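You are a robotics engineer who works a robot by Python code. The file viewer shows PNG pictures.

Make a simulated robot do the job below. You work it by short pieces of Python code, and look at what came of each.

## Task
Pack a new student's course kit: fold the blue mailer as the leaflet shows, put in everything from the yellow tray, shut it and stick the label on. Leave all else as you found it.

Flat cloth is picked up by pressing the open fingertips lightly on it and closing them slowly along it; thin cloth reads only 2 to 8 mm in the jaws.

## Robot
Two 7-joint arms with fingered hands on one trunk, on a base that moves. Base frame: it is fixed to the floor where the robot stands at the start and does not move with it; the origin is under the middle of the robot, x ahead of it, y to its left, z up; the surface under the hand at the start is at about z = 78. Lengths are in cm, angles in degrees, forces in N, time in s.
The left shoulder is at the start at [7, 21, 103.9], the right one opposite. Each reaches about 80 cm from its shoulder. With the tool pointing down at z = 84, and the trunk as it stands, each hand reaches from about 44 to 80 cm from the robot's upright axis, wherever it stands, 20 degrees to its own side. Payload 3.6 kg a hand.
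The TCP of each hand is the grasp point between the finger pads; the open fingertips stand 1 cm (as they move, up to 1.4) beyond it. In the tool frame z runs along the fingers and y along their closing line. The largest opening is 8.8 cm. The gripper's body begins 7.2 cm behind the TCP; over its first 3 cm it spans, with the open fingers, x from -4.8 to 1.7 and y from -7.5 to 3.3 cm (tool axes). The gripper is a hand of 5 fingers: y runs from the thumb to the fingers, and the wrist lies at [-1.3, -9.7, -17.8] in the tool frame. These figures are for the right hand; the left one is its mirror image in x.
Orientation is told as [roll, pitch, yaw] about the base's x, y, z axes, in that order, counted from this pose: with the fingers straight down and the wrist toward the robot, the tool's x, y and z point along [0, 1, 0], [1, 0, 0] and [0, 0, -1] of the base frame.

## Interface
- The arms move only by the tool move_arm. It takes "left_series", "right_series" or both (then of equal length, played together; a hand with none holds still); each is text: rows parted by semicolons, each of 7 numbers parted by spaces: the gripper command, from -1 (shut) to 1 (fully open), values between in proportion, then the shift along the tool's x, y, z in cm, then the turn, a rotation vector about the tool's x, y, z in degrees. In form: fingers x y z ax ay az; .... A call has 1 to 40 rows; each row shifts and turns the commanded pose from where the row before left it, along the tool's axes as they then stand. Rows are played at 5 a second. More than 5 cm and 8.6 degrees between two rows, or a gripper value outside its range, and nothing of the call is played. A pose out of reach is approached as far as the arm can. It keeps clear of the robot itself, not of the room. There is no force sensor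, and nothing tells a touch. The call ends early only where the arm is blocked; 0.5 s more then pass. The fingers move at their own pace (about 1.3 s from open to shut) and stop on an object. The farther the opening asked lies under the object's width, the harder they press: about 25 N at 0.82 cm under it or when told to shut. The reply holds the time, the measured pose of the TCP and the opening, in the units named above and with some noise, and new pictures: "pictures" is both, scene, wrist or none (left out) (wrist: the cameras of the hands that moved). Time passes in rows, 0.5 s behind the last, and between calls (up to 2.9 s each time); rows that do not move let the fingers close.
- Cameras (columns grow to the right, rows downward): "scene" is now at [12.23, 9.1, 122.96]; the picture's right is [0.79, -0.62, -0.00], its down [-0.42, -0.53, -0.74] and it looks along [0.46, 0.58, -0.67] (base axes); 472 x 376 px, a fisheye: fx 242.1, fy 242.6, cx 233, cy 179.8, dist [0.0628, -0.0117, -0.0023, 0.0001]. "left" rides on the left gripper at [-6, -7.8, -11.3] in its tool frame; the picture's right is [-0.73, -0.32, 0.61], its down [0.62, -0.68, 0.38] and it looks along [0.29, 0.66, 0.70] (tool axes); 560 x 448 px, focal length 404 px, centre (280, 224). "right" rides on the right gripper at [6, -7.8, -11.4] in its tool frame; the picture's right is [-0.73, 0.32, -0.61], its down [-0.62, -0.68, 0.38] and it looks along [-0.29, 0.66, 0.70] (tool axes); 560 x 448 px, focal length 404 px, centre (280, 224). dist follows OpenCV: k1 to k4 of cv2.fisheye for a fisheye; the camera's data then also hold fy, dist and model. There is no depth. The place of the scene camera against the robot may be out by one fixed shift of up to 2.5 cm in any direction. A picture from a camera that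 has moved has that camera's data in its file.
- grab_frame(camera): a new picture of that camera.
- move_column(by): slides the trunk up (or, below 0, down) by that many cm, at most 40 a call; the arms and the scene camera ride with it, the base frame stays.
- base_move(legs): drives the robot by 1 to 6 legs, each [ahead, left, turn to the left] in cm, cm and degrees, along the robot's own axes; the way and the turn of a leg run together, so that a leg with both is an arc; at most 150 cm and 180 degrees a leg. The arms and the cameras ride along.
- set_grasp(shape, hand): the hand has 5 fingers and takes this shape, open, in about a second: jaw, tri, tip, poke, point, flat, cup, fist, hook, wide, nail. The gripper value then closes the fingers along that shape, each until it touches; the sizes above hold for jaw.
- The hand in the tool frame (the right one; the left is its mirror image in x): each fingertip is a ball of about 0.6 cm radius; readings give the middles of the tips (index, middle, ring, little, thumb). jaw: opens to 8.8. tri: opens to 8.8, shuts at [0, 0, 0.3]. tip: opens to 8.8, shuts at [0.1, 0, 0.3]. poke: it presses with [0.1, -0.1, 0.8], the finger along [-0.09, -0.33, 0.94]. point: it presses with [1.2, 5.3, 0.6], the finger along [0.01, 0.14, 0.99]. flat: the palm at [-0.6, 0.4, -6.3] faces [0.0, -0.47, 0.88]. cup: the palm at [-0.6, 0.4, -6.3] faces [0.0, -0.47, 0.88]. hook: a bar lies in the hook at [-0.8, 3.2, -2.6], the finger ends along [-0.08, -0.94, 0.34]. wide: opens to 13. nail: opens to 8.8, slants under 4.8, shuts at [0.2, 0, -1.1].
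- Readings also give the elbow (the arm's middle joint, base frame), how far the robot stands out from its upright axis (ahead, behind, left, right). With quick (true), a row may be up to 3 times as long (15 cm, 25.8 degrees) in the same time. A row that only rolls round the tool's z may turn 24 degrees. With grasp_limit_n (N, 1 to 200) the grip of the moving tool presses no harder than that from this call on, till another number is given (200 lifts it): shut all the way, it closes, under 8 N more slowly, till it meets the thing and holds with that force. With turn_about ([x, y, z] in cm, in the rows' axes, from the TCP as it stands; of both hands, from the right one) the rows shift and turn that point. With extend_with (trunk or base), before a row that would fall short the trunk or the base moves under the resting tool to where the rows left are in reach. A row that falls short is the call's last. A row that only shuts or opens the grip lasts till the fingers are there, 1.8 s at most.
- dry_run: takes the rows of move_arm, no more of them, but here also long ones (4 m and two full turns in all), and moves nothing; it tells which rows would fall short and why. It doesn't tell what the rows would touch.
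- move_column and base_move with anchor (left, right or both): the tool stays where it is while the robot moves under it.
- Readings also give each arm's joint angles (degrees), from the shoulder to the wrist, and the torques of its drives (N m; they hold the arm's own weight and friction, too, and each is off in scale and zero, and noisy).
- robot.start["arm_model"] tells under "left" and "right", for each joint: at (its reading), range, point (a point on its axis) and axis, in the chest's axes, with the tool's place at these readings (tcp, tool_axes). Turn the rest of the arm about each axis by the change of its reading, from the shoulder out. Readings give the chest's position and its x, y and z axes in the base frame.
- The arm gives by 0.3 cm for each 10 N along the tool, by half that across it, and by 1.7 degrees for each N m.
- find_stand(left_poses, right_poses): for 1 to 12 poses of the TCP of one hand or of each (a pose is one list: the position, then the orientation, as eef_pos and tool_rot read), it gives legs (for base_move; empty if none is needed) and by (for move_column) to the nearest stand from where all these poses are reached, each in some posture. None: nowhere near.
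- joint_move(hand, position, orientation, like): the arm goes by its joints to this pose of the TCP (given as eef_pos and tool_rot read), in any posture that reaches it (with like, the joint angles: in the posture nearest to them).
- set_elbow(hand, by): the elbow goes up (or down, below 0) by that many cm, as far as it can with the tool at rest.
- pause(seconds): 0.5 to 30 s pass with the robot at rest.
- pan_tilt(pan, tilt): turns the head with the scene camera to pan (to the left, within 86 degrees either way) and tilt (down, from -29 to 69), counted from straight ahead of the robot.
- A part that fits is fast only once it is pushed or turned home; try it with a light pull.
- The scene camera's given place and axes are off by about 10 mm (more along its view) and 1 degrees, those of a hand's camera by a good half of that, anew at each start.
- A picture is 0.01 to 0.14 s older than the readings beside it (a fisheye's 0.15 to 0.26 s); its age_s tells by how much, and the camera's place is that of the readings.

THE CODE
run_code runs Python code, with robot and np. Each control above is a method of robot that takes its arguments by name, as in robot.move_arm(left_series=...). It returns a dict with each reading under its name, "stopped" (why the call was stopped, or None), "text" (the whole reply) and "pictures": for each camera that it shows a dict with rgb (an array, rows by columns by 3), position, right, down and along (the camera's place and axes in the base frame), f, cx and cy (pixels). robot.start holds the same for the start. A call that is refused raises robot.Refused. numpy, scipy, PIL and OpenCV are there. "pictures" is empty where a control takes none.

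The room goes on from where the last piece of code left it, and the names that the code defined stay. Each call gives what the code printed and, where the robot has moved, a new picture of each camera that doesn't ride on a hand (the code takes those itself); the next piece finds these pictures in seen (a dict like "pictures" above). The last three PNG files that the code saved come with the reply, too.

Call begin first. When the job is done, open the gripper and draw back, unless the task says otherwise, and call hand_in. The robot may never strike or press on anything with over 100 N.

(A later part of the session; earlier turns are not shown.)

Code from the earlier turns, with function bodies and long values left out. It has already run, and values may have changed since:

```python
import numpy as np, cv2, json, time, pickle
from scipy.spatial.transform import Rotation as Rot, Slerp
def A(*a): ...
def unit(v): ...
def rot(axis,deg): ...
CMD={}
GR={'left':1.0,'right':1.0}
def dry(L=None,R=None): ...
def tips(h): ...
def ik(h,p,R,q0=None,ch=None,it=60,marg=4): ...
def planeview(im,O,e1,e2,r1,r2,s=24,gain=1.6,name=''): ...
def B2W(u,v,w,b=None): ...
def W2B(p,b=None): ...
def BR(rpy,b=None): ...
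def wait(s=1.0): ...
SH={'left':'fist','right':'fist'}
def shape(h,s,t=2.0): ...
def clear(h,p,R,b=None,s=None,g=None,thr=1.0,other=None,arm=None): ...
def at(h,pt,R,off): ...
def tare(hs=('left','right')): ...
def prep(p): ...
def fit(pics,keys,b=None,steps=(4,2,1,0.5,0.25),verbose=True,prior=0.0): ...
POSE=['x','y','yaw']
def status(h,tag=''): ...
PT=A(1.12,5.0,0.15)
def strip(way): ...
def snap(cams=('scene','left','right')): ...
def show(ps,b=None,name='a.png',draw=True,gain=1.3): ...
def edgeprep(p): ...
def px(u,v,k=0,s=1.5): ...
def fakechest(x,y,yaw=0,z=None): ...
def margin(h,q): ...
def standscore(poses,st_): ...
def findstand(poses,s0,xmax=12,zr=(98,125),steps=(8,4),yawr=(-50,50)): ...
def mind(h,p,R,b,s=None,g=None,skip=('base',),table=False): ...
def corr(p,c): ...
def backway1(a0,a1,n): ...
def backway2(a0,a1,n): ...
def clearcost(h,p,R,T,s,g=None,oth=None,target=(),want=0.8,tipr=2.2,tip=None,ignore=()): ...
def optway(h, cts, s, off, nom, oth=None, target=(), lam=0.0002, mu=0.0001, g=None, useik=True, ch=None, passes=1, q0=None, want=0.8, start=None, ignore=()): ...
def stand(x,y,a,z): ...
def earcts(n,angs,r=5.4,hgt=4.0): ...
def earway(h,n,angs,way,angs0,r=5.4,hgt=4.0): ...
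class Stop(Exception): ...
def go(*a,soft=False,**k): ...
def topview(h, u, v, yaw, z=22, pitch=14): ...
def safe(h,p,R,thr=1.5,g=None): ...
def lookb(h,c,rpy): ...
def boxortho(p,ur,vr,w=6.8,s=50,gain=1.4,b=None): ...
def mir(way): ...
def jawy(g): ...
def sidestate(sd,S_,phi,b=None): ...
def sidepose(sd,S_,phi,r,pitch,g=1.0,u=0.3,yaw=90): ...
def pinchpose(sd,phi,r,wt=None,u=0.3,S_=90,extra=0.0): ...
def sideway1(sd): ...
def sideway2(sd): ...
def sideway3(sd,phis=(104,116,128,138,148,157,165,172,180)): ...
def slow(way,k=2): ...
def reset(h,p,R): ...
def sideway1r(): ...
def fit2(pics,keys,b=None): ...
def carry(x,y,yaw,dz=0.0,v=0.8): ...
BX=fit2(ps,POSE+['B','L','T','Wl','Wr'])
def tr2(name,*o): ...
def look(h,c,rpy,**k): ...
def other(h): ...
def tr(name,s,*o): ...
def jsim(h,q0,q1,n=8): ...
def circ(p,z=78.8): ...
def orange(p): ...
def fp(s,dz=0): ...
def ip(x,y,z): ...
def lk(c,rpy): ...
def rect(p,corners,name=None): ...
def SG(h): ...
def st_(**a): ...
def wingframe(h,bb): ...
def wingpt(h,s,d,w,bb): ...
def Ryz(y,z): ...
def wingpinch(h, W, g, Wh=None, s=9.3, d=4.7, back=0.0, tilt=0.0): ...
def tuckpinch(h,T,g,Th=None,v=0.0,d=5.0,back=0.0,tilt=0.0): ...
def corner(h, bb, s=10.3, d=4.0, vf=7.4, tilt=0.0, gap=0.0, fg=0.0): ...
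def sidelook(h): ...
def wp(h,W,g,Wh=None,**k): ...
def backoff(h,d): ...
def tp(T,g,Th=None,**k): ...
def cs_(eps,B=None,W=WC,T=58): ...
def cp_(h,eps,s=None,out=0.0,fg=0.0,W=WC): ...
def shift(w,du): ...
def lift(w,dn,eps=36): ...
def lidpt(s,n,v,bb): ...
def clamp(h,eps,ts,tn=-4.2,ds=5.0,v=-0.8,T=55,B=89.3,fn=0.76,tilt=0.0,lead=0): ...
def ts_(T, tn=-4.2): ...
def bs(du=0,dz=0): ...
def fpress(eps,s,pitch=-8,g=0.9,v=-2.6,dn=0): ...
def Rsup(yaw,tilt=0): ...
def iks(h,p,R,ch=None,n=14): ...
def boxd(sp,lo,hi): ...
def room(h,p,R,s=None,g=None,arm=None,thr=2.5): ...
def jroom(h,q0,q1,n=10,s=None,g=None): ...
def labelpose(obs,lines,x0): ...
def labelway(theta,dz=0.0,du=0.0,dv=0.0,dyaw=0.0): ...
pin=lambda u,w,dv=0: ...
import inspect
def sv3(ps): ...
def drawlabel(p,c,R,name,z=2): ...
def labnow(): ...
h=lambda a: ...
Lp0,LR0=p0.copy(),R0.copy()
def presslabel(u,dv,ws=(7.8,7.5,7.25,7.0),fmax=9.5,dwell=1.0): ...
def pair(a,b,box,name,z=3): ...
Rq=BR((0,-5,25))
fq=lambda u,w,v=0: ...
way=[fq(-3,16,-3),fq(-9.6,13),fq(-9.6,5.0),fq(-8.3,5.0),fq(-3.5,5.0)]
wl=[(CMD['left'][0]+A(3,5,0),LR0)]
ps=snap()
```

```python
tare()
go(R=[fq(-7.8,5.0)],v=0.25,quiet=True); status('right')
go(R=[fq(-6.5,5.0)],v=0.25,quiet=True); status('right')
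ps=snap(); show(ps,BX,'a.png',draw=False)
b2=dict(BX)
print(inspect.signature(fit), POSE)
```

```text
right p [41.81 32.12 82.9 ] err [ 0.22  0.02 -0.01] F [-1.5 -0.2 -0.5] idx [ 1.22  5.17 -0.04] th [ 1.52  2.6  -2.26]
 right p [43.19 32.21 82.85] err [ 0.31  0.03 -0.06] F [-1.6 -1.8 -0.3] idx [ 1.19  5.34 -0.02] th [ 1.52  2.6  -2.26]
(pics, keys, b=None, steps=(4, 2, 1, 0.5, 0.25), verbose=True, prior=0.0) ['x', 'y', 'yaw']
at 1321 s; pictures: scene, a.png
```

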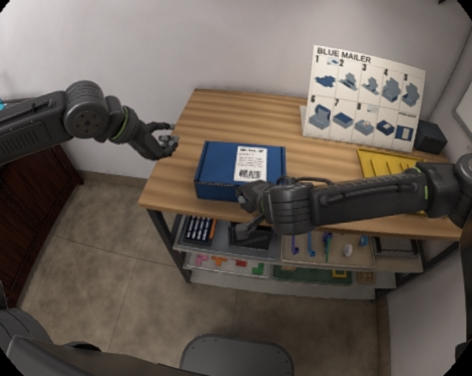

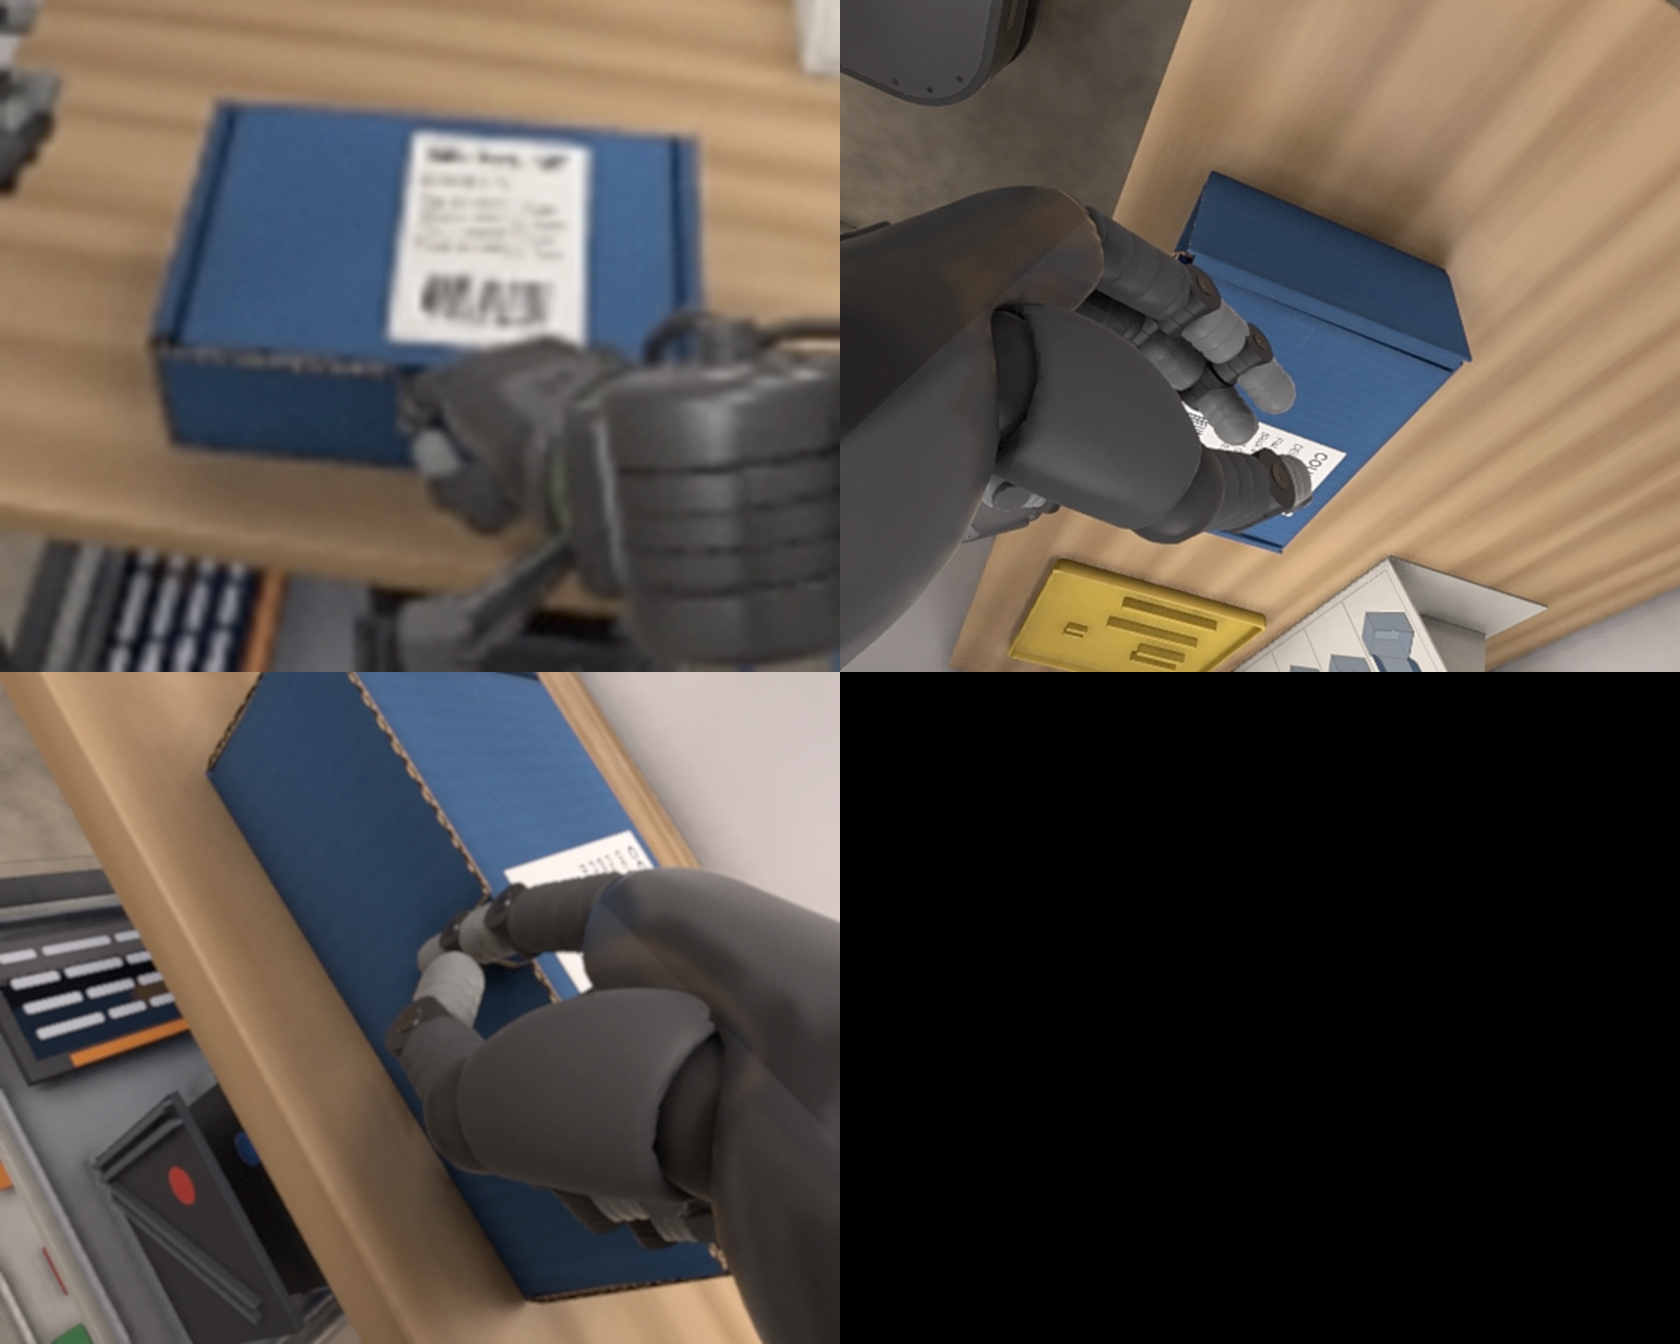

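```python
go(R=[fq(-9.0,5.0)],v=0.5,quiet=True)
go(R=[fq(-9.0,12,-6)],v=1.0,quiet=True); wait(0.5)
ps=snap()
BX0=dict(BX)
b2=dict(BX); b2['x']+=2.5; b2['y']+=0.1; b2['L']=91
r_=fit(ps,POSE,b2); print(r_)
show(ps,b2 if r_ is None else (r_ if isinstance(r_,dict) else b2),'a.png'); sv3(ps)
```

```text
fit 15080 {'x': 55.76, 'y': 36.05, 'yaw': 3.0, 'z': 78.2, 'F': 87.0, 'B': 91.0, 'L': 91.0, 'T': 90.0, 'Fl': 90.5, 'Bl': 89.0, 'Wl': 89.0, 'Sl': 90.0, 'Pl': 90.0, 'Il': 90.0, 'Fr': 90.0, 'Br': 91.0, 'Wr': 89.0, 'Sr': 90.0, 'Pr': 90.0, 'Ir': 90.0}
{'x': 55.7625, 'y': 36.050000000000004, 'yaw': 2.95, 'z': 78.2, 'rx': 0, 'ry': 0, 'F': 87, 'B': 91, 'L': 91, 'T': 90, 'Fl': 90.5, 'Bl': 89, 'Wl': 89, 'Sl': 90, 'Pl': 90, 'Il': 90, 'Fr': 90, 'Br': 91, 'Wr': 89, 'Sr': 90, 'Pr': 90, 'Ir': 90}
at 1325 s; pictures: scene, scene.png, left.png, right.png
```

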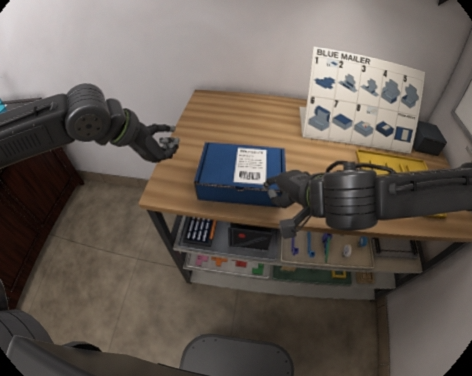

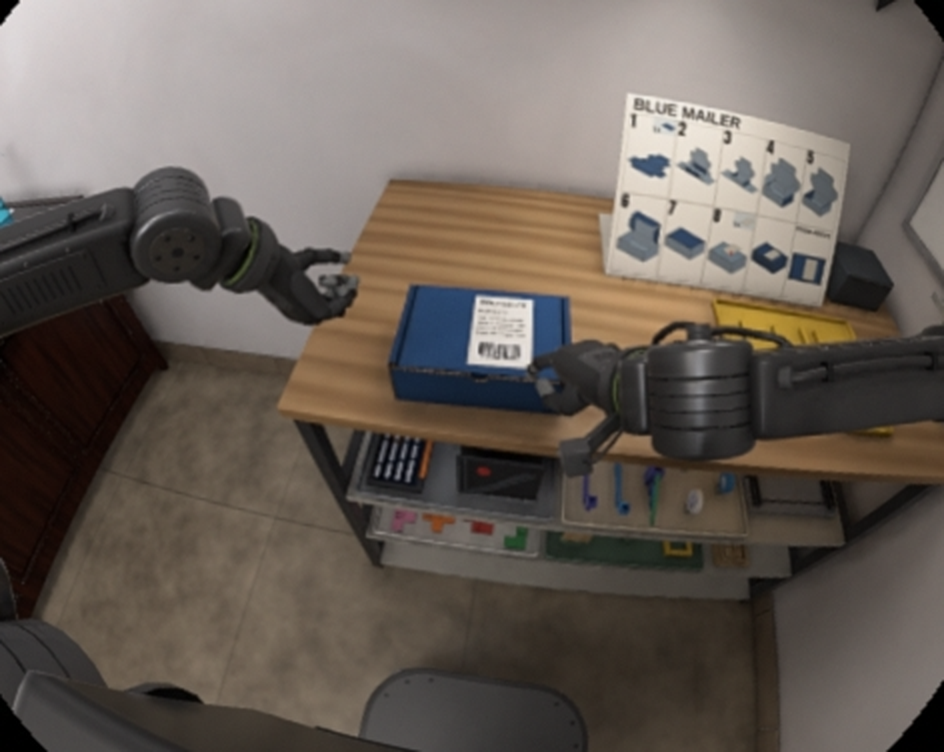

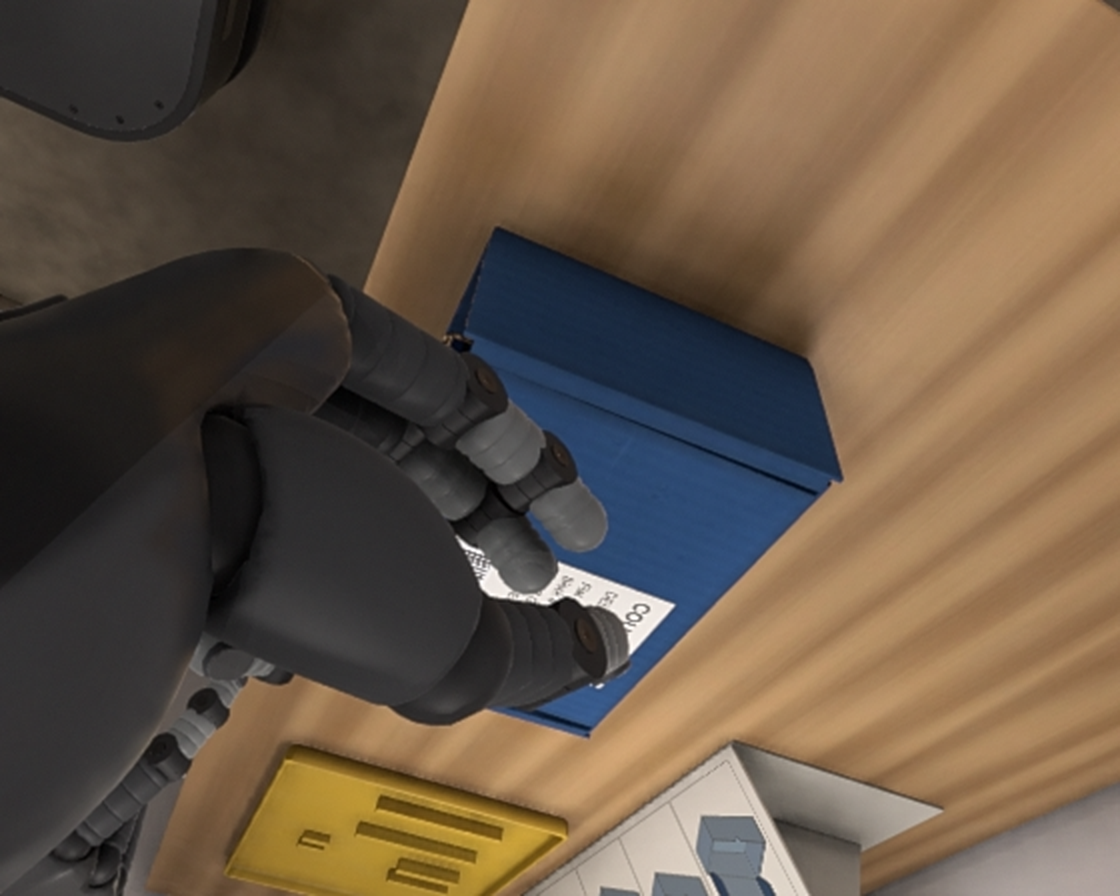

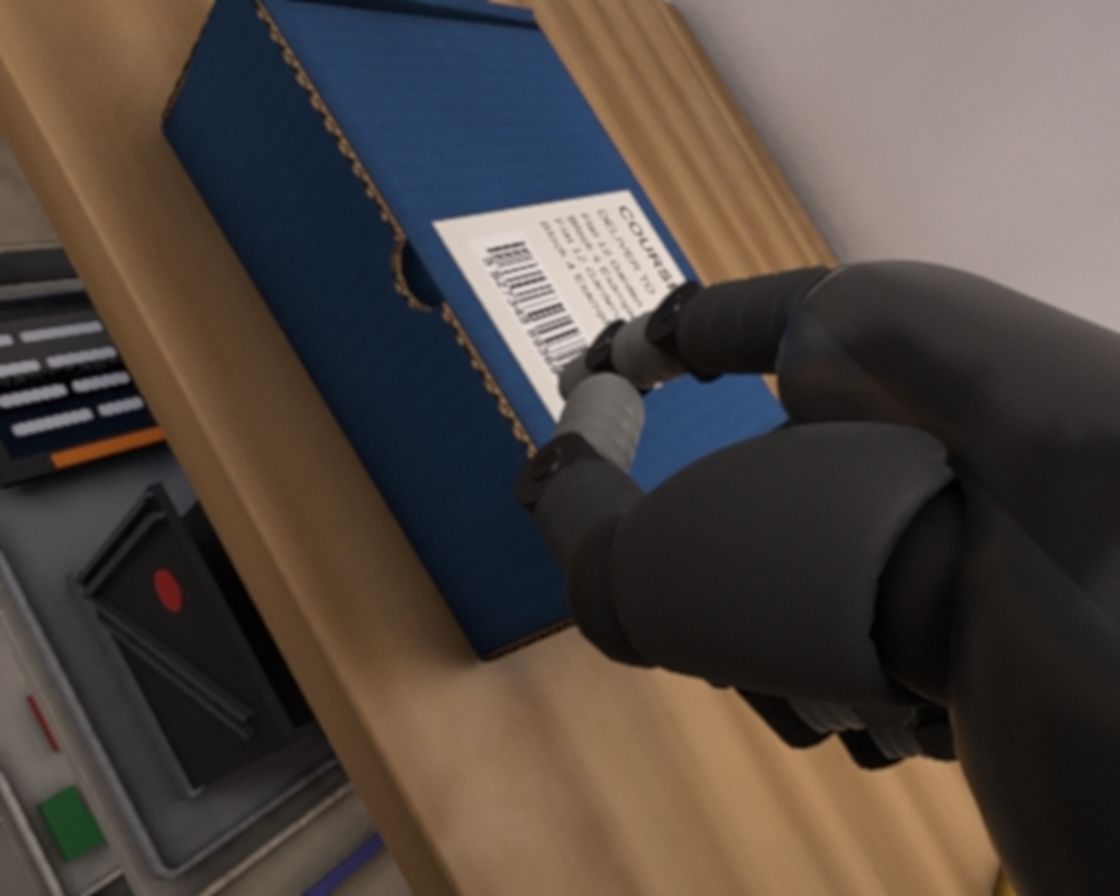

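```python
BX.update(r_)
Rz=rot([0,0,1],BX['yaw'])
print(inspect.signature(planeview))
im=planeview(ps[1],B2W(0,10.9,0),-Rz[:,0],A(0,0,-1),(-9,10),(-9,1),s=70,gain=2.2); im.save('side.png')
show(ps,BX,'a.png')
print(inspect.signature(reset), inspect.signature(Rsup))
```

```text
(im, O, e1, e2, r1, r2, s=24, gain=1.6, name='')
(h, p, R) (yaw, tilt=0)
at 1325 s; pictures: side.png, a.png
```

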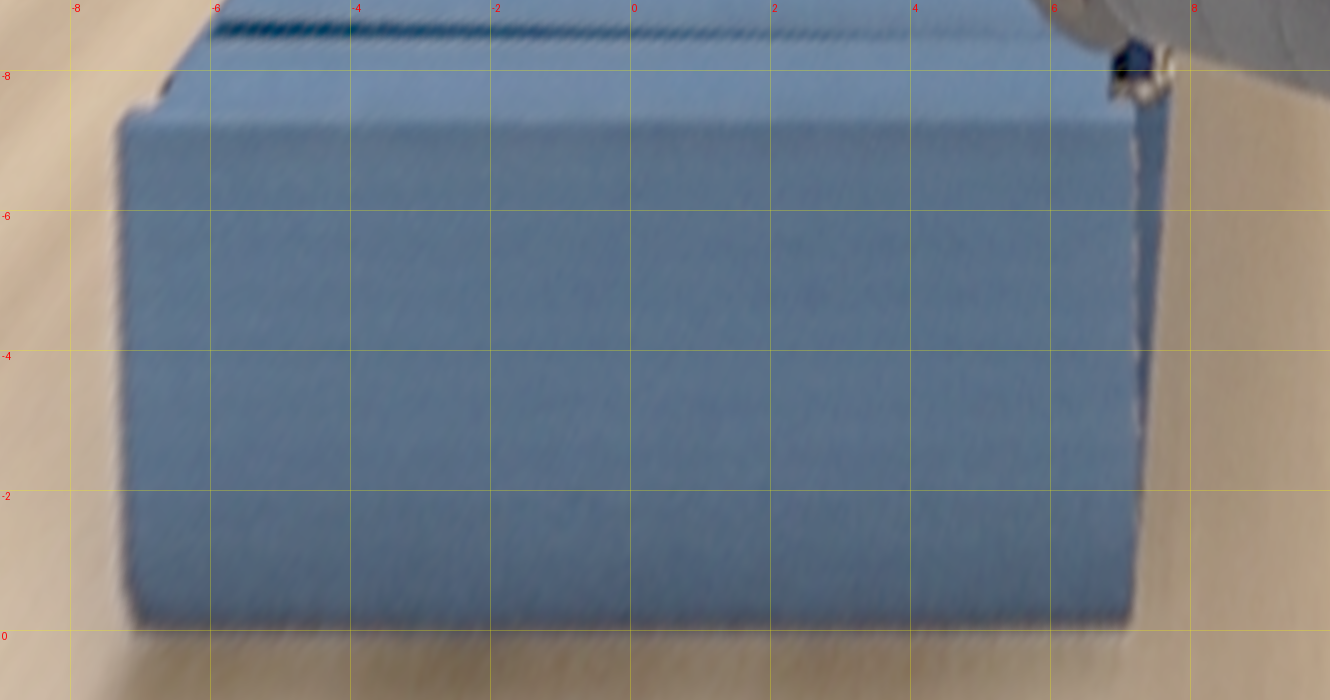

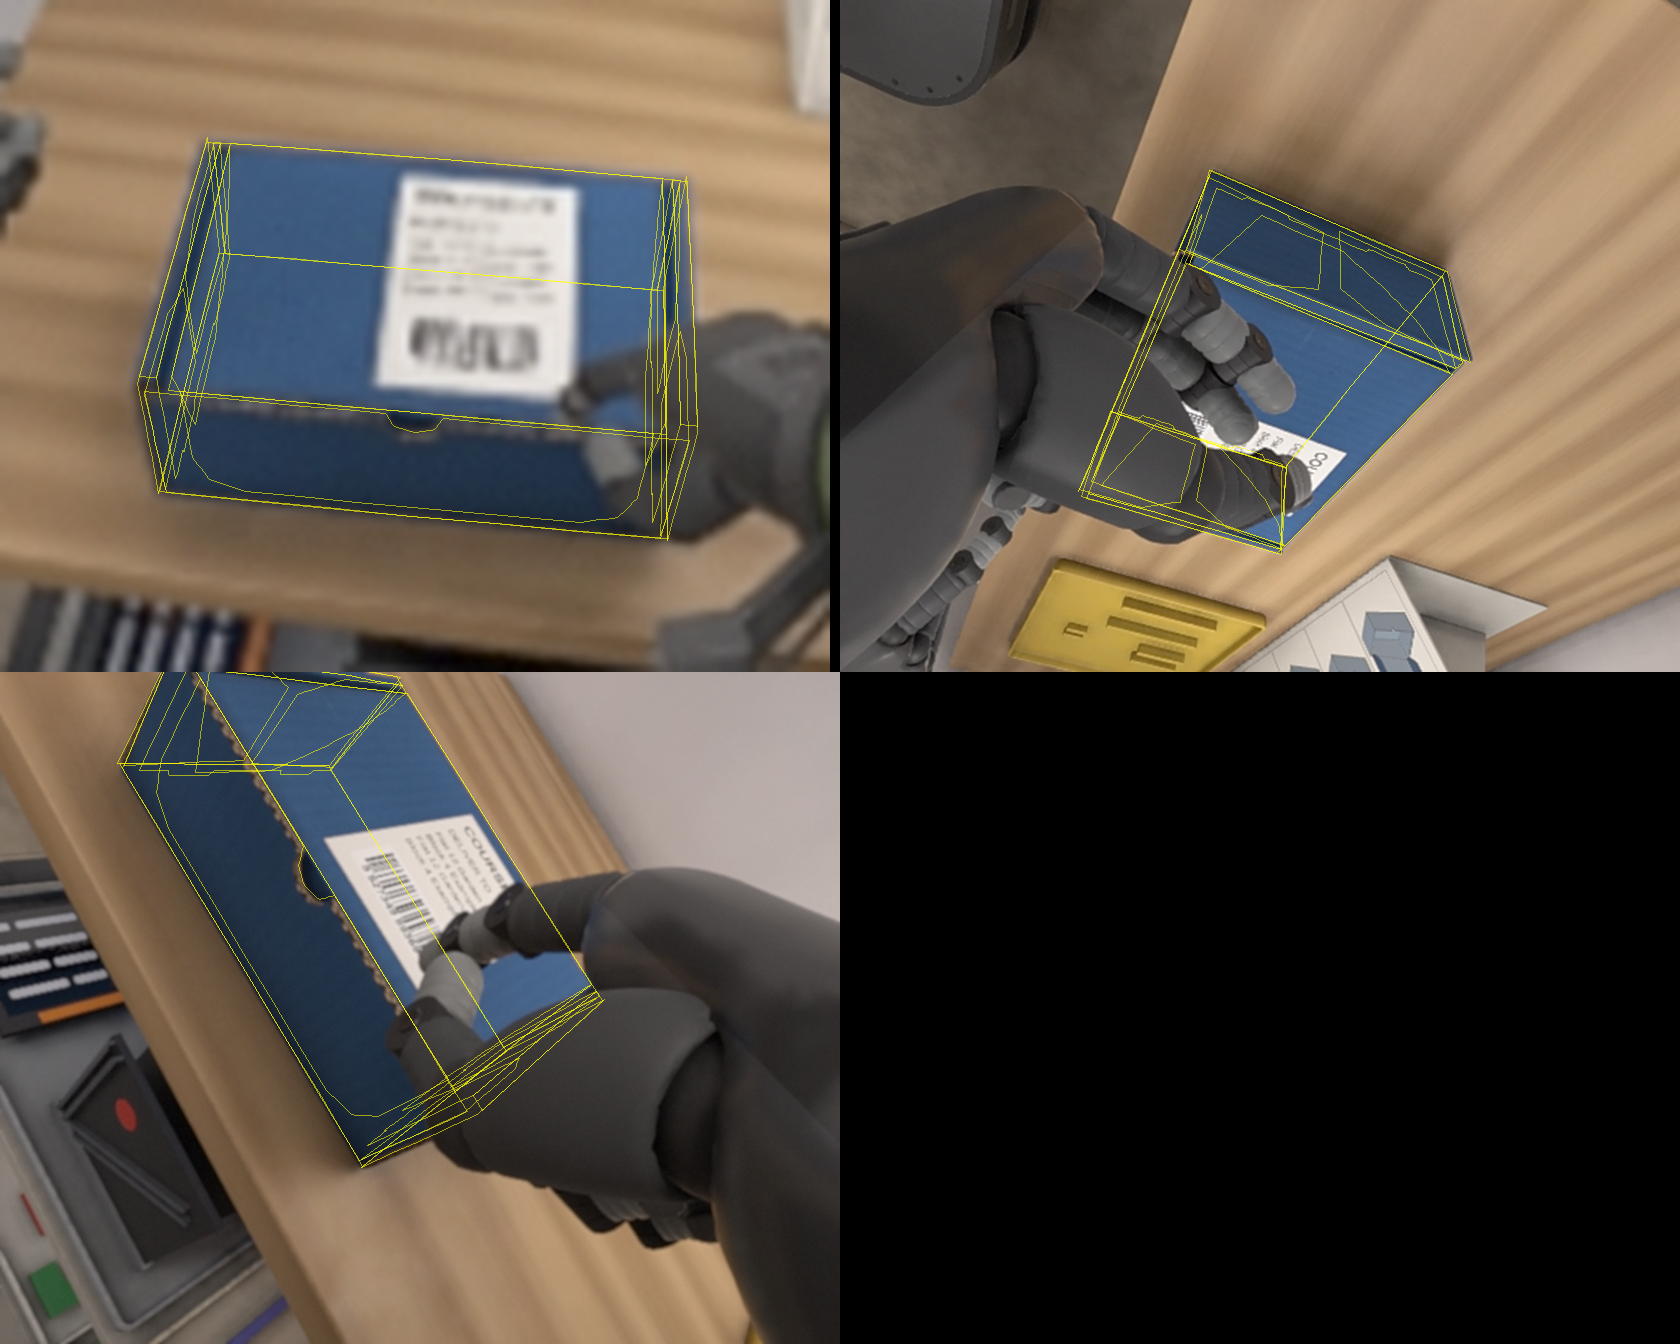

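```python
wl=[(A(54,52,106),LR0)]
r=dry(L=wl)
if 'every row' in r['text'][:20]: go(L=wl,v=1.5)
print(GR,SH)
Rb=BR((0,0,-45))
print(ik('left',A(56,50,104),Rb))
```

```text
every row is in reach
left fingertips at the last pose, as now bent (base frame): [[31.8, 68.4, 104.6], [31.9, 66.9, 104.9], [27.6, 66.5, 108.3], [27.1, 65.6, 108.8], [32.5, 68.3, 107.0]]
left p [ 54.22  52.11 105.92] rpy [  42.2   67.3 -161. ] w 0.96  err [ 0.22  0.11 -0.08] 0.2deg q [ 117   67 -107  111  101  -55 -153] elb [ 18.  77. 118.]
{'left': -0.75, 'right': 1.0} {'left': 'tri', 'right': 'point'}
(array([104.83,  53.27, -93.48,  90.02, 102.21, -61.46,  -5.39]), np.float64(2.0734733982992197e-14), np.float64(2.2227509785898172e-14), array([[  4.93,  42.95, 111.98],
       [  4.94,  49.74, 111.99],
       [ 10.28,  57.11, 113.4 ],
       [ 25.03,  72.55, 117.12],
       [ 34.06,  69.29, 118.92],
       [ 49.65,  57.43, 121.78],
       [ 52.11,  55.21, 117.39]]))
at 1327 s; pictures: scene
```

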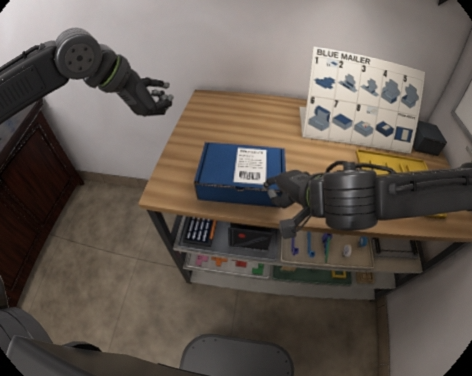

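```python
PTL=A(-PT[0],PT[1],PT[2]); print(PT)
for roll in [0,-15,15]:
 for pitch in [0,15]:
  for yaw in [-70,-90,-105]:
    Rb=BR((roll,pitch,yaw)); pb=at('left',B2W(8.3,0.5,2.5),Rb,PTL)
    k=ik('left',pb,Rb)
    print(roll,pitch,yaw,clear('left',pb,Rb,BX,'point',1,1.5),np.round(k[0]),round(k[1],2),round(k[2],2))
```

```text
[1.12 5.   0.15]
0 0 -70 {'B': 'middle -0.7', 'L': 'thumb -0.8'} [ 72.  29. -81.  58. 104. -54. -49.] 0.0 0.0
0 0 -90 {'B': 'thumb -0.3', 'L': 'thumb -0.9'} [ 75.  10. -75.  17. 111. -76. -89.] 0.0 0.0
0 0 -105 {'B': 'thumb -0.8', 'L': 'index -0.8'} [  81.    6. -124.   12.  160.  -77. -107.] 1.77 5.28
0 15 -70 {'B': 'middle -0.7', 'L': 'thumb -0.8'} [ 80.  21. -91.  51. 100. -63. -41.] 0.0 0.0
0 15 -90 {'B': 'middle 0.0', 'L': 'thumb -0.8'} [ 80.   9. -88.  24. 107. -75. -76.] 0.0 0.0
0 15 -105 {'B': 'thumb -1.0', 'L': 'thumb -0.7'} [  81.   -0. -100.    6.  122.  -77.  -99.] 0.33 5.86
-15 0 -70 {'B': 'middle -0.7', 'L': 'thumb -1.1'} [ 73.  16. -76.  27. 114. -73. -61.] 0.0 0.0
-15 0 -90 {'B': 'thumb -1.0', 'L': 'thumb -0.7'} [  82.    8. -123.   15.  160.  -77.  -86.] 2.15 6.98
-15 0 -105 {'B': 'index -0.7', 'L': 'index -0.1'} [  84.    8. -128.   20.  160.  -77.  -96.] 3.71 13.26
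-15 15 -70 {'B': 'index -0.8', 'L': 'thumb -0.8'} [  82.    3. -115.   11.  140.  -77.  -59.] 0.3 0.87
-15 15 -90 {'B': 'index -0.7', 'L': 'thumb -0.7'} [  86.    3. -137.   16.  160.  -77.  -78.] 2.0 6.47
-15 15 -105 {'B': 'index -0.8', 'L': 'index -0.4'} [  88.    2. -141.   18.  160.  -77.  -90.] 3.08 10.65
15 0 -70 {'base': 'index 1.4', 'B': 'ring -0.7', 'L': 'thumb -1.0'} [ 73.  35. -88.  74.  86. -40. -36.] 0.0 0.0
15 0 -90 {'base': 'index 1.4', 'B': 'middle -0.8', 'L': 'thumb -0.9'} [ 70.  28. -78.  56. 105. -55. -78.] 0.0 0.0
15 0 -105 {'base': 'index 1.4', 'B': 'thumb -0.9', 'L': 'thumb -0.9', 'Wl': 'thumb 0.9', 'Pl': 'thumb 1.2', 'Il': 'thumb 1.2'} [  73.   16.  -74.   28.  112.  -71. -106.] 0.0 0.0
15 15 -70 {'base': 'index 1.4', 'B': 'ring -0.5', 'L': 'thumb -1.0'} [ 80.  28. -93.  69.  82. -54. -31.] 0.0 0.0
15 15 -90 {'base': 'index 1.4', 'B': 'middle -0.8', 'L': 'thumb -1.1'} [ 79.  25. -89.  58.  96. -58. -65.] 0.0 0.0
15 15 -105 {'base': 'index 1.4', 'B': 'middle -0.8', 'L': 'thumb -1.1'} [ 78.  19. -87.  43. 104. -65. -90.] 0.0 0.0
at 1327 s; pictures: none, as the robot has not moved
```

```python
Rb=BR((0,-10,-60))
hq=lambda w,u=6.2,v=3.5:(at('left',B2W(u,v,w),Rb,PTL),Rb)
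print(clear('left',*hq(7.9),BX,'point',1,1.5), ik('left',*hq(7.9))[:3])
reset('left',A(58,52,105),BR((0,0,-45)))
shape('left','point',1.0)
r=dry(L=[hq(16),hq(7.2)])
status('left')
```

```text
{'L': 'index 0.0'} (array([ 72.87,  45.72, -83.25,  82.38, 102.17, -40.03, -32.35]), np.float64(8.881784197001252e-15), np.float64(2.627059182239577e-14))
(array([102.95,  51.44, -89.84,  82.19, 103.69, -64.82, -11.4 ]), np.float64(2.225768740185726e-14), np.float64(1.8134338318861203e-14))
left p [ 57.92  51.97 105.03] rpy [ -0.1  -0.1 -42. ] w 0.96  err [0. 0. 0.] 0.0deg q [103  52 -90  83 103 -65 -11] elb [ 26.  72. 116.]
every row is in reach
left fingertips at the last pose, as now bent (base frame): [[42.2, 57.5, 85.5], [38.2, 62.9, 89.3], [38.6, 64.1, 89.7], [39.2, 65.0, 90.0], [39.6, 59.0, 87.3]]
 left p [ 57.99  52.02 105.2 ] err [0.07 0.05 0.17] F [ 4.  -3.  -5.8] idx [-1.23  5.15  0.04] th [-1.46  2.57 -2.3 ]
at 1332 s; pictures: scene
```

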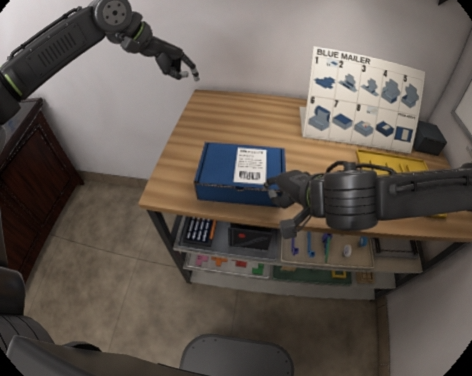

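```python
hq=lambda w,u=5.9,v=3.5:(at('left',B2W(u,v,w),Rb,PTL),Rb)
wr=[fq(-10,11,0),fq(-10,8,3),fq(-9.6,5.6,3)]
for w_ in wr: print(clear('right',w_[0],w_[1],BX,'point',1,1.5))
r=dry(R=wr+[fq(-7.5,5.6,3)])
assert 'every row' in r['text'][:20]
go(R=wr,v=1.0)
for w_ in [hq(16),hq(8)]: print(clear('left',w_[0],w_[1],BX,'point',1,3,other('left')))
go(L=[hq(16),hq(10)],v=1.5)
ps=snap(); show(ps,BX,'a.png'); print(W2B(tips('left')[0]),W2B(tips('right')[0]))
```

```text
{}
{}
{'F': 'index 1.3'}
every row is in reach
right fingertips at the last pose, as now bent (base frame): [[31.4, 53.8, 83.9], [28.8, 47.7, 88.1], [29.7, 46.7, 88.6], [30.4, 46.0, 88.9], [29.3, 51.8, 85.9]]
right p [42.51 35.32 83.51] rpy [-0.2 -5.  28.8] w 8.07  err [ 0.32  0.16 -0.  ] 0.2deg q [  86   18 -108  116   34  -66   86] elb [ 35.   1. 108.]
{}
{'B': 'index 2.5', 'L': 'index 0.1', 'Wl': 'ring 2.7', 'Sl': 'little 3.0', 'Pl': 'ring 2.6', 'Il': 'ring 2.6'}
left p [57.94 43.58 87.43] rpy [  0.1  -9.9 -57.1] w 8.06  err [ 0.09  0.19 -0.05] 0.1deg q [ 78  47 -88  85 104 -40 -30] elb [ 27.  70. 107.]
[ 4.03  2.39 10.07] [-9.02  3.34  5.8 ]
at 1339 s; pictures: scene, a.png
```

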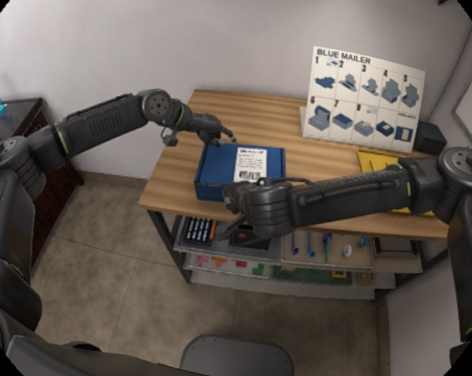

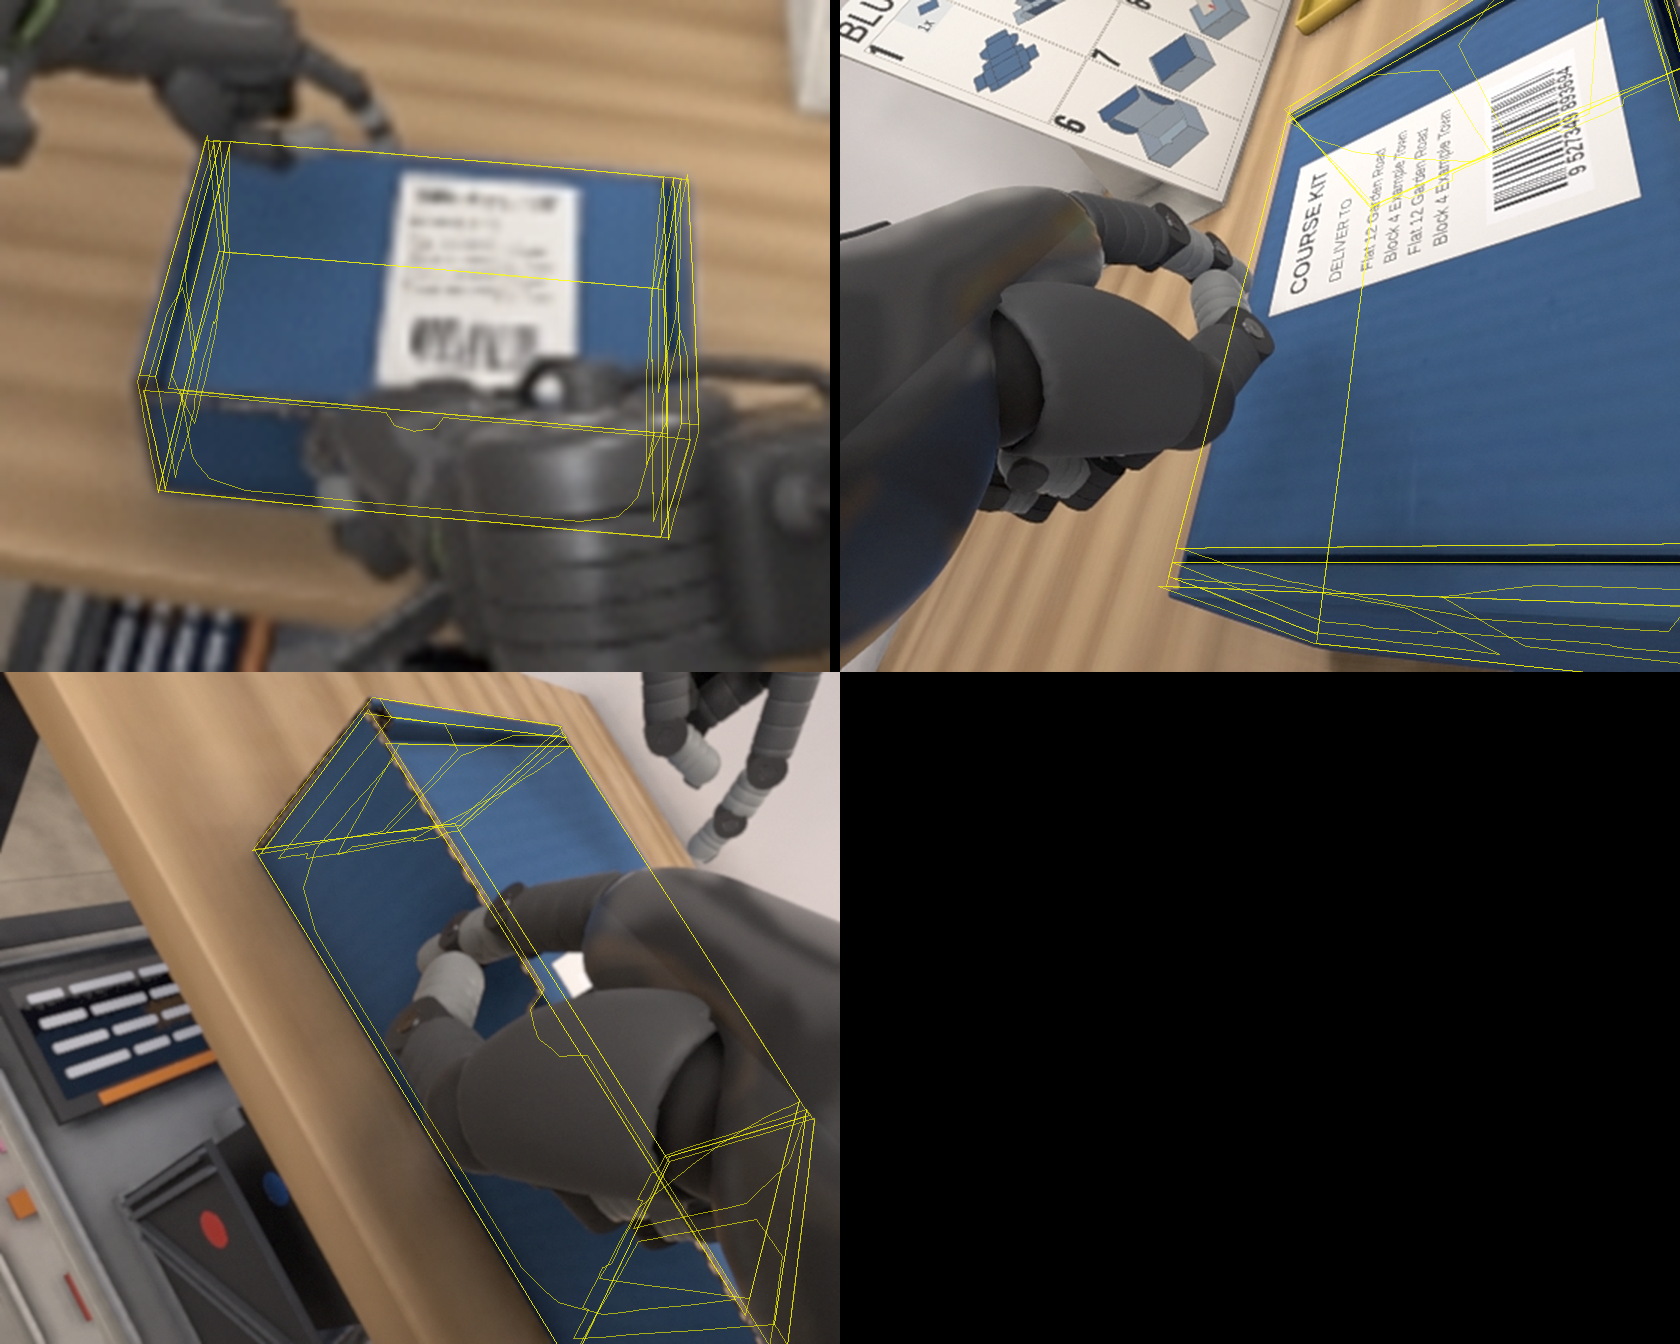

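```python
hq=lambda w,u=5.7,v=3.5:(at('left',B2W(u,v,w),Rb,PT),Rb)
go(L=[hq(10),hq(8.4)],v=0.6,quiet=True); print(W2B(tips('left')[0]))
tare()
go(L=[hq(7.3)],v=0.25,quiet=True); status('left'); print(W2B(tips('left')[0]))
go(R=[fq(-9.0,5.6,2.8)],v=0.25,quiet=True); tare()
p_before=snap()
for u in [-8.6,-8.3,-8.0,-7.8]:
    go(R=[fq(u,5.6,2.8)],v=0.15,quiet=True); status('right'); print('   ',W2B(tips('right')[0]))
status('left')
ps=snap(); show(ps,BX,'a.png'); pair(p_before[1],ps[1],(280,0,560,448),'l.png',2)
```

```text
[5.74 3.36 8.38]
 left p [59.61 44.67 84.95] err [0.08 0.06 0.17] F [ 2.  -0.4  3.5] idx [-1.2   5.46 -0.02] th [-1.58  2.6  -2.15]
[5.92 3.16 7.76]
 right p [43.39 35.07 83.49] err [ 0.19  0.06 -0.02] F [-2.4 -0.6  0.8] idx [1.2  5.18 0.11] th [ 1.52  2.6  -2.26]
    [-8.28  3.    5.62]
 right p [43.62 35.07 83.51] err [ 0.13  0.04 -0.  ] F [-3.5 -1.6  0.2] idx [1.08 5.05 0.03] th [ 1.52  2.6  -2.26]
    [-8.12  2.82  5.7 ]
 right p [43.92 35.1  83.41] err [ 0.12  0.06 -0.1 ] F [-5.5 -1.2  2.4] idx [ 1.23  5.1  -0.04] th [ 1.52  2.6  -2.26]
    [-7.87  3.01  5.69]
 right p [44.06 35.09 83.46] err [ 0.07  0.04 -0.05] F [-5.8 -2.3  1.7] idx [1.11 5.22 0.06] th [ 1.52  2.6  -2.26]
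    [-7.56  2.94  5.65]
 left p [59.58 44.7  84.89] err [0.06 0.09 0.11] F [ 5.9 -1.4 -1.9] idx [-1.27  5.29 -0.06] th [-1.58  2.6  -2.15]
at 1348 s; pictures: scene, a.png, l.png
```

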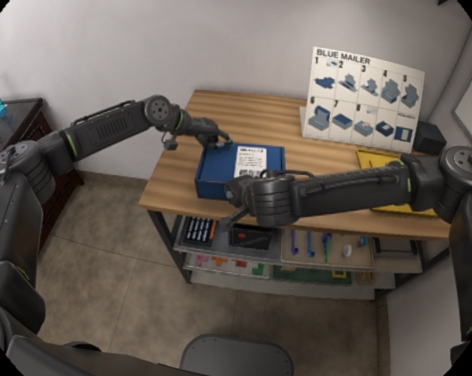

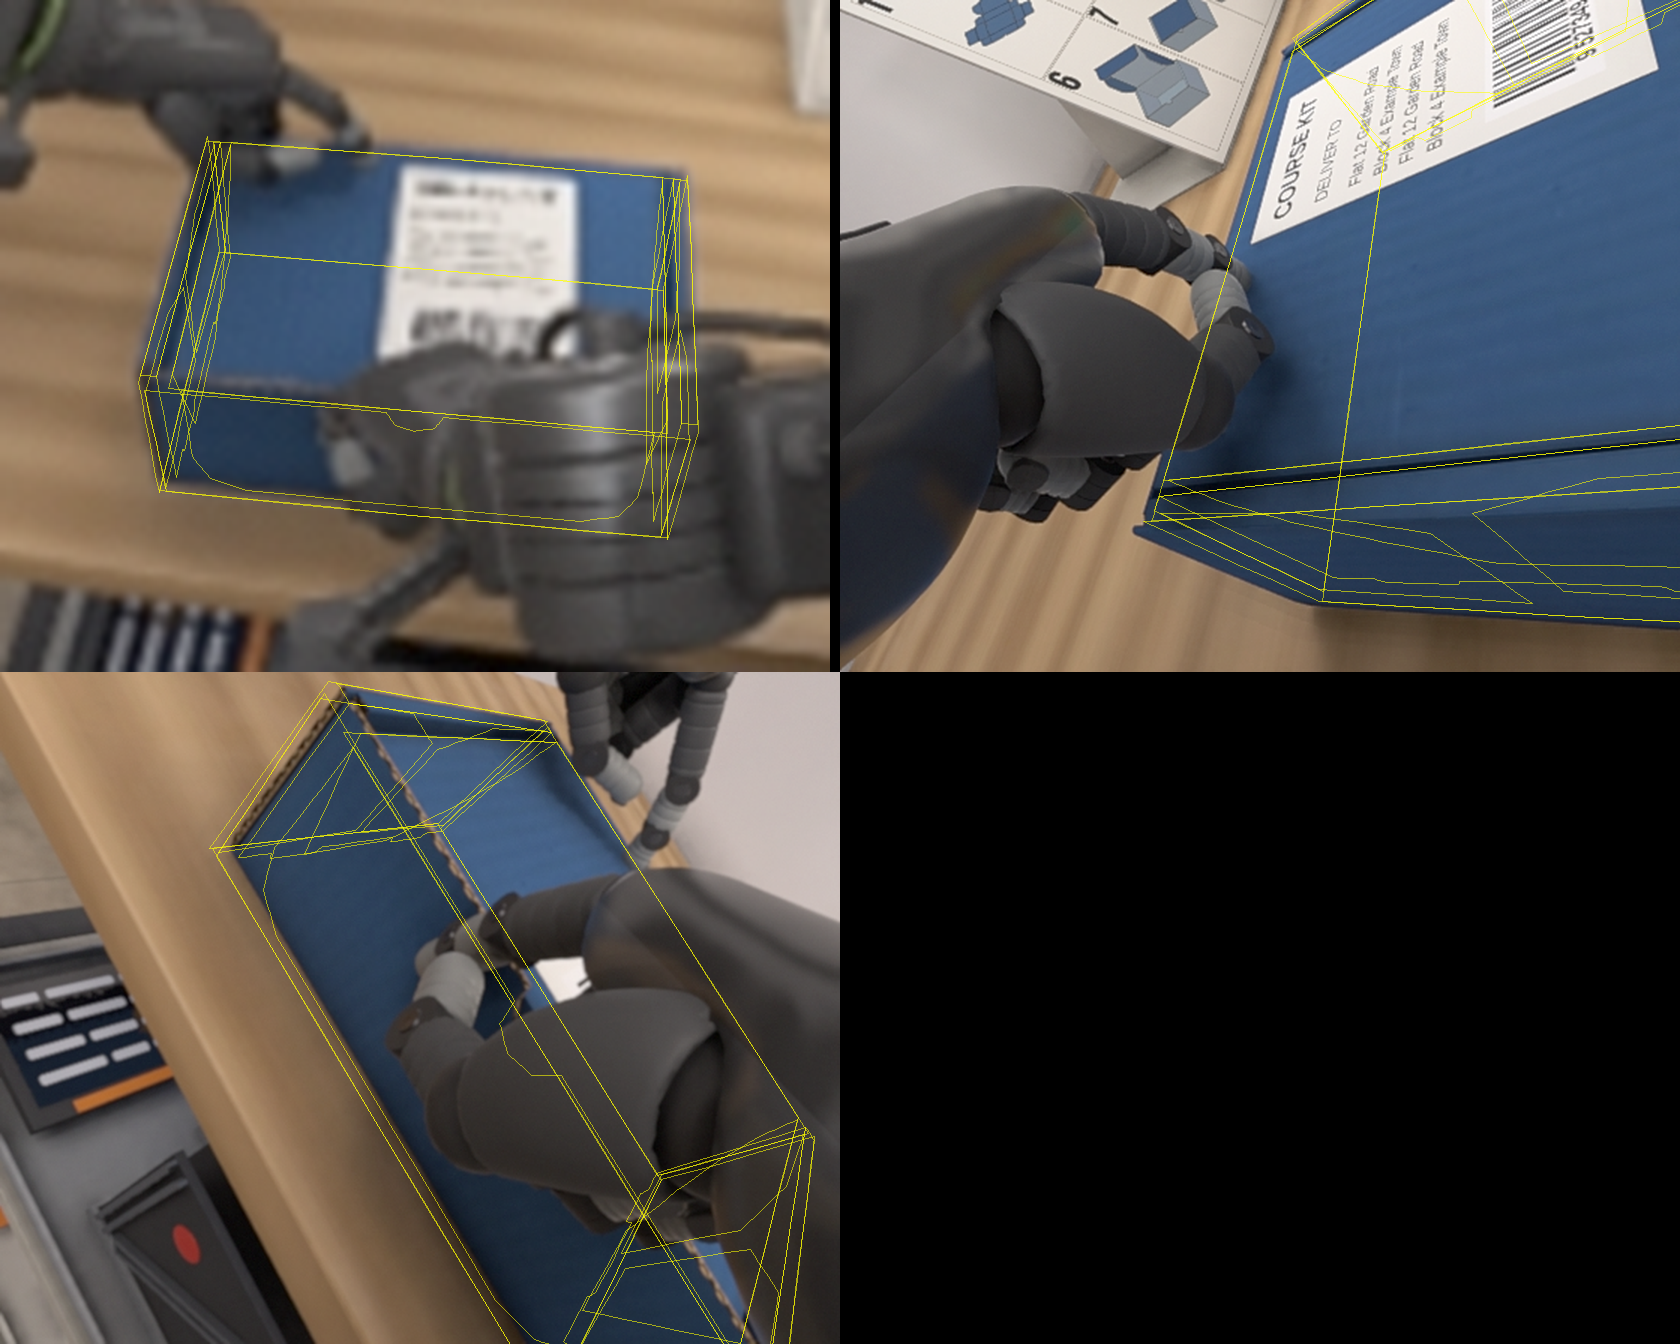

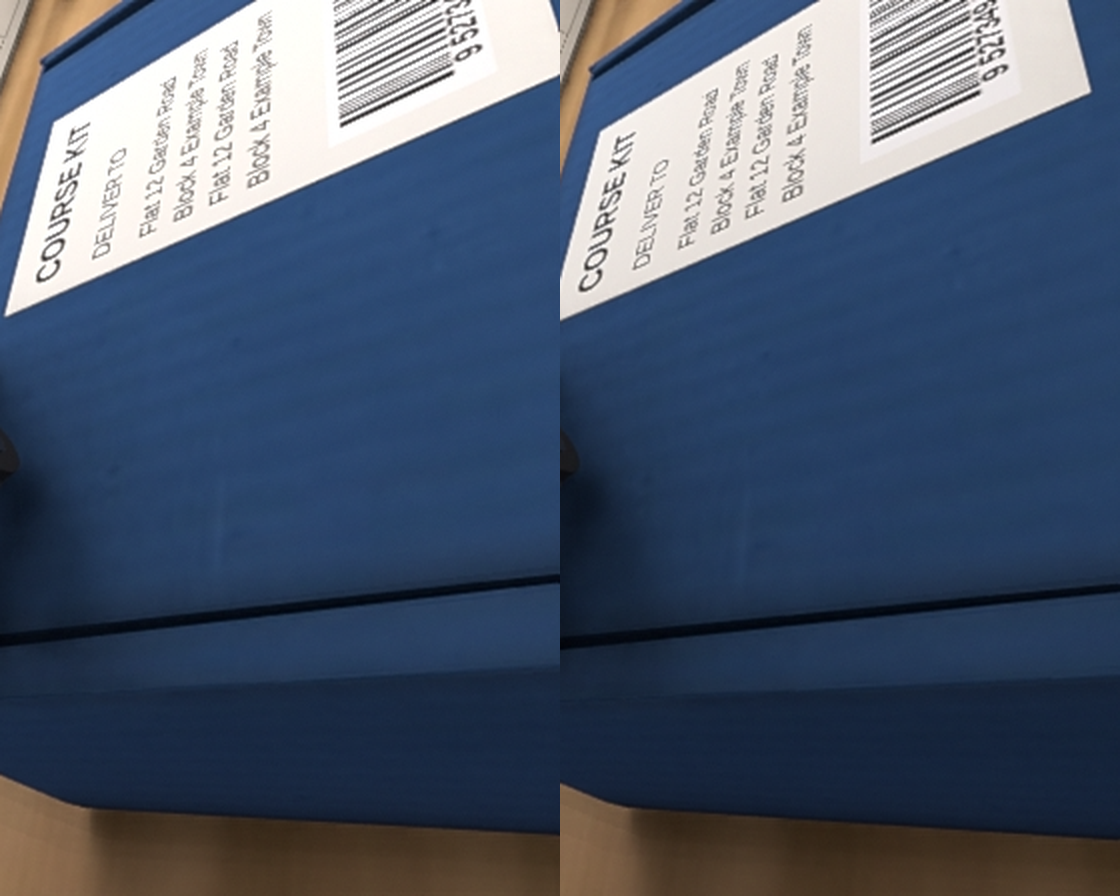

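```python
go(R=[fq(-9.6,5.6,2.8)],v=0.3,quiet=True)
go(L=[hq(8.5),hq(10)],v=0.4,quiet=True)
go(R=[fq(-9.6,13,0),fq(-8,17,-10)],v=1.2,quiet=True)
# left camera over the left front corner
def camlook(hh,cpos,target,Rguess):
    s=1 if hh=='right' else -1
    off=A(6*s,-7.8,-11.35); al=unit(A(-0.29*s,0.66,0.70))
    d=unit(target-cpos); a=Rguess@al
    Rr=Rot.align_vectors([d],[a])[0].as_matrix()@Rguess
    return cpos-Rr@off,Rr
pL=(B2W(0,17,19),BR((0,-10,-70)))
print(clear('left',*pL,BX,'point',1,3,other('left')))
r=dry(L=[hq(16),pL]); assert 'every row' in r['text'][:20]
go(L=[hq(16),pL],v=1.5); wait(0.5)
ps=snap()
b2=dict(BX); b2['x']+=0.4
r_=fit(ps,POSE,b2); BX.update(r_)
show(ps,BX,'a.png'); 
Rz=rot([0,0,1],BX['yaw'])
planeview(ps[1],B2W(0,10.9,0),-Rz[:,0],A(0,0,-1),(-9,10),(-9,1),s=70,gain=2.2).save('side.png')
```

```text
{}
every row is in reach
left fingertips at the last pose, as now bent (base frame): [[35.0, 64.7, 98.0], [32.0, 70.7, 101.8], [32.7, 71.9, 102.2], [33.3, 72.6, 102.5], [32.8, 66.6, 99.7]]
left p [55.05 53.16 97.18] rpy [  0.2 -10.1 -67.1] w 8.07  err [ 0.16  0.14 -0.02] 0.2deg q [ 82  59 -78  84 120 -62 -50] elb [ 23.  74. 110.]
fit 30827 {'x': 56.54, 'y': 36.11, 'yaw': 2.8, 'z': 78.2, 'F': 87.0, 'B': 91.0, 'L': 91.0, 'T': 90.0, 'Fl': 90.5, 'Bl': 89.0, 'Wl': 89.0, 'Sl': 90.0, 'Pl': 90.0, 'Il': 90.0, 'Fr': 90.0, 'Br': 91.0, 'Wr': 89.0, 'Sr': 90.0, 'Pr': 90.0, 'Ir': 90.0}
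at 1361 s; pictures: scene, a.png, side.png
```

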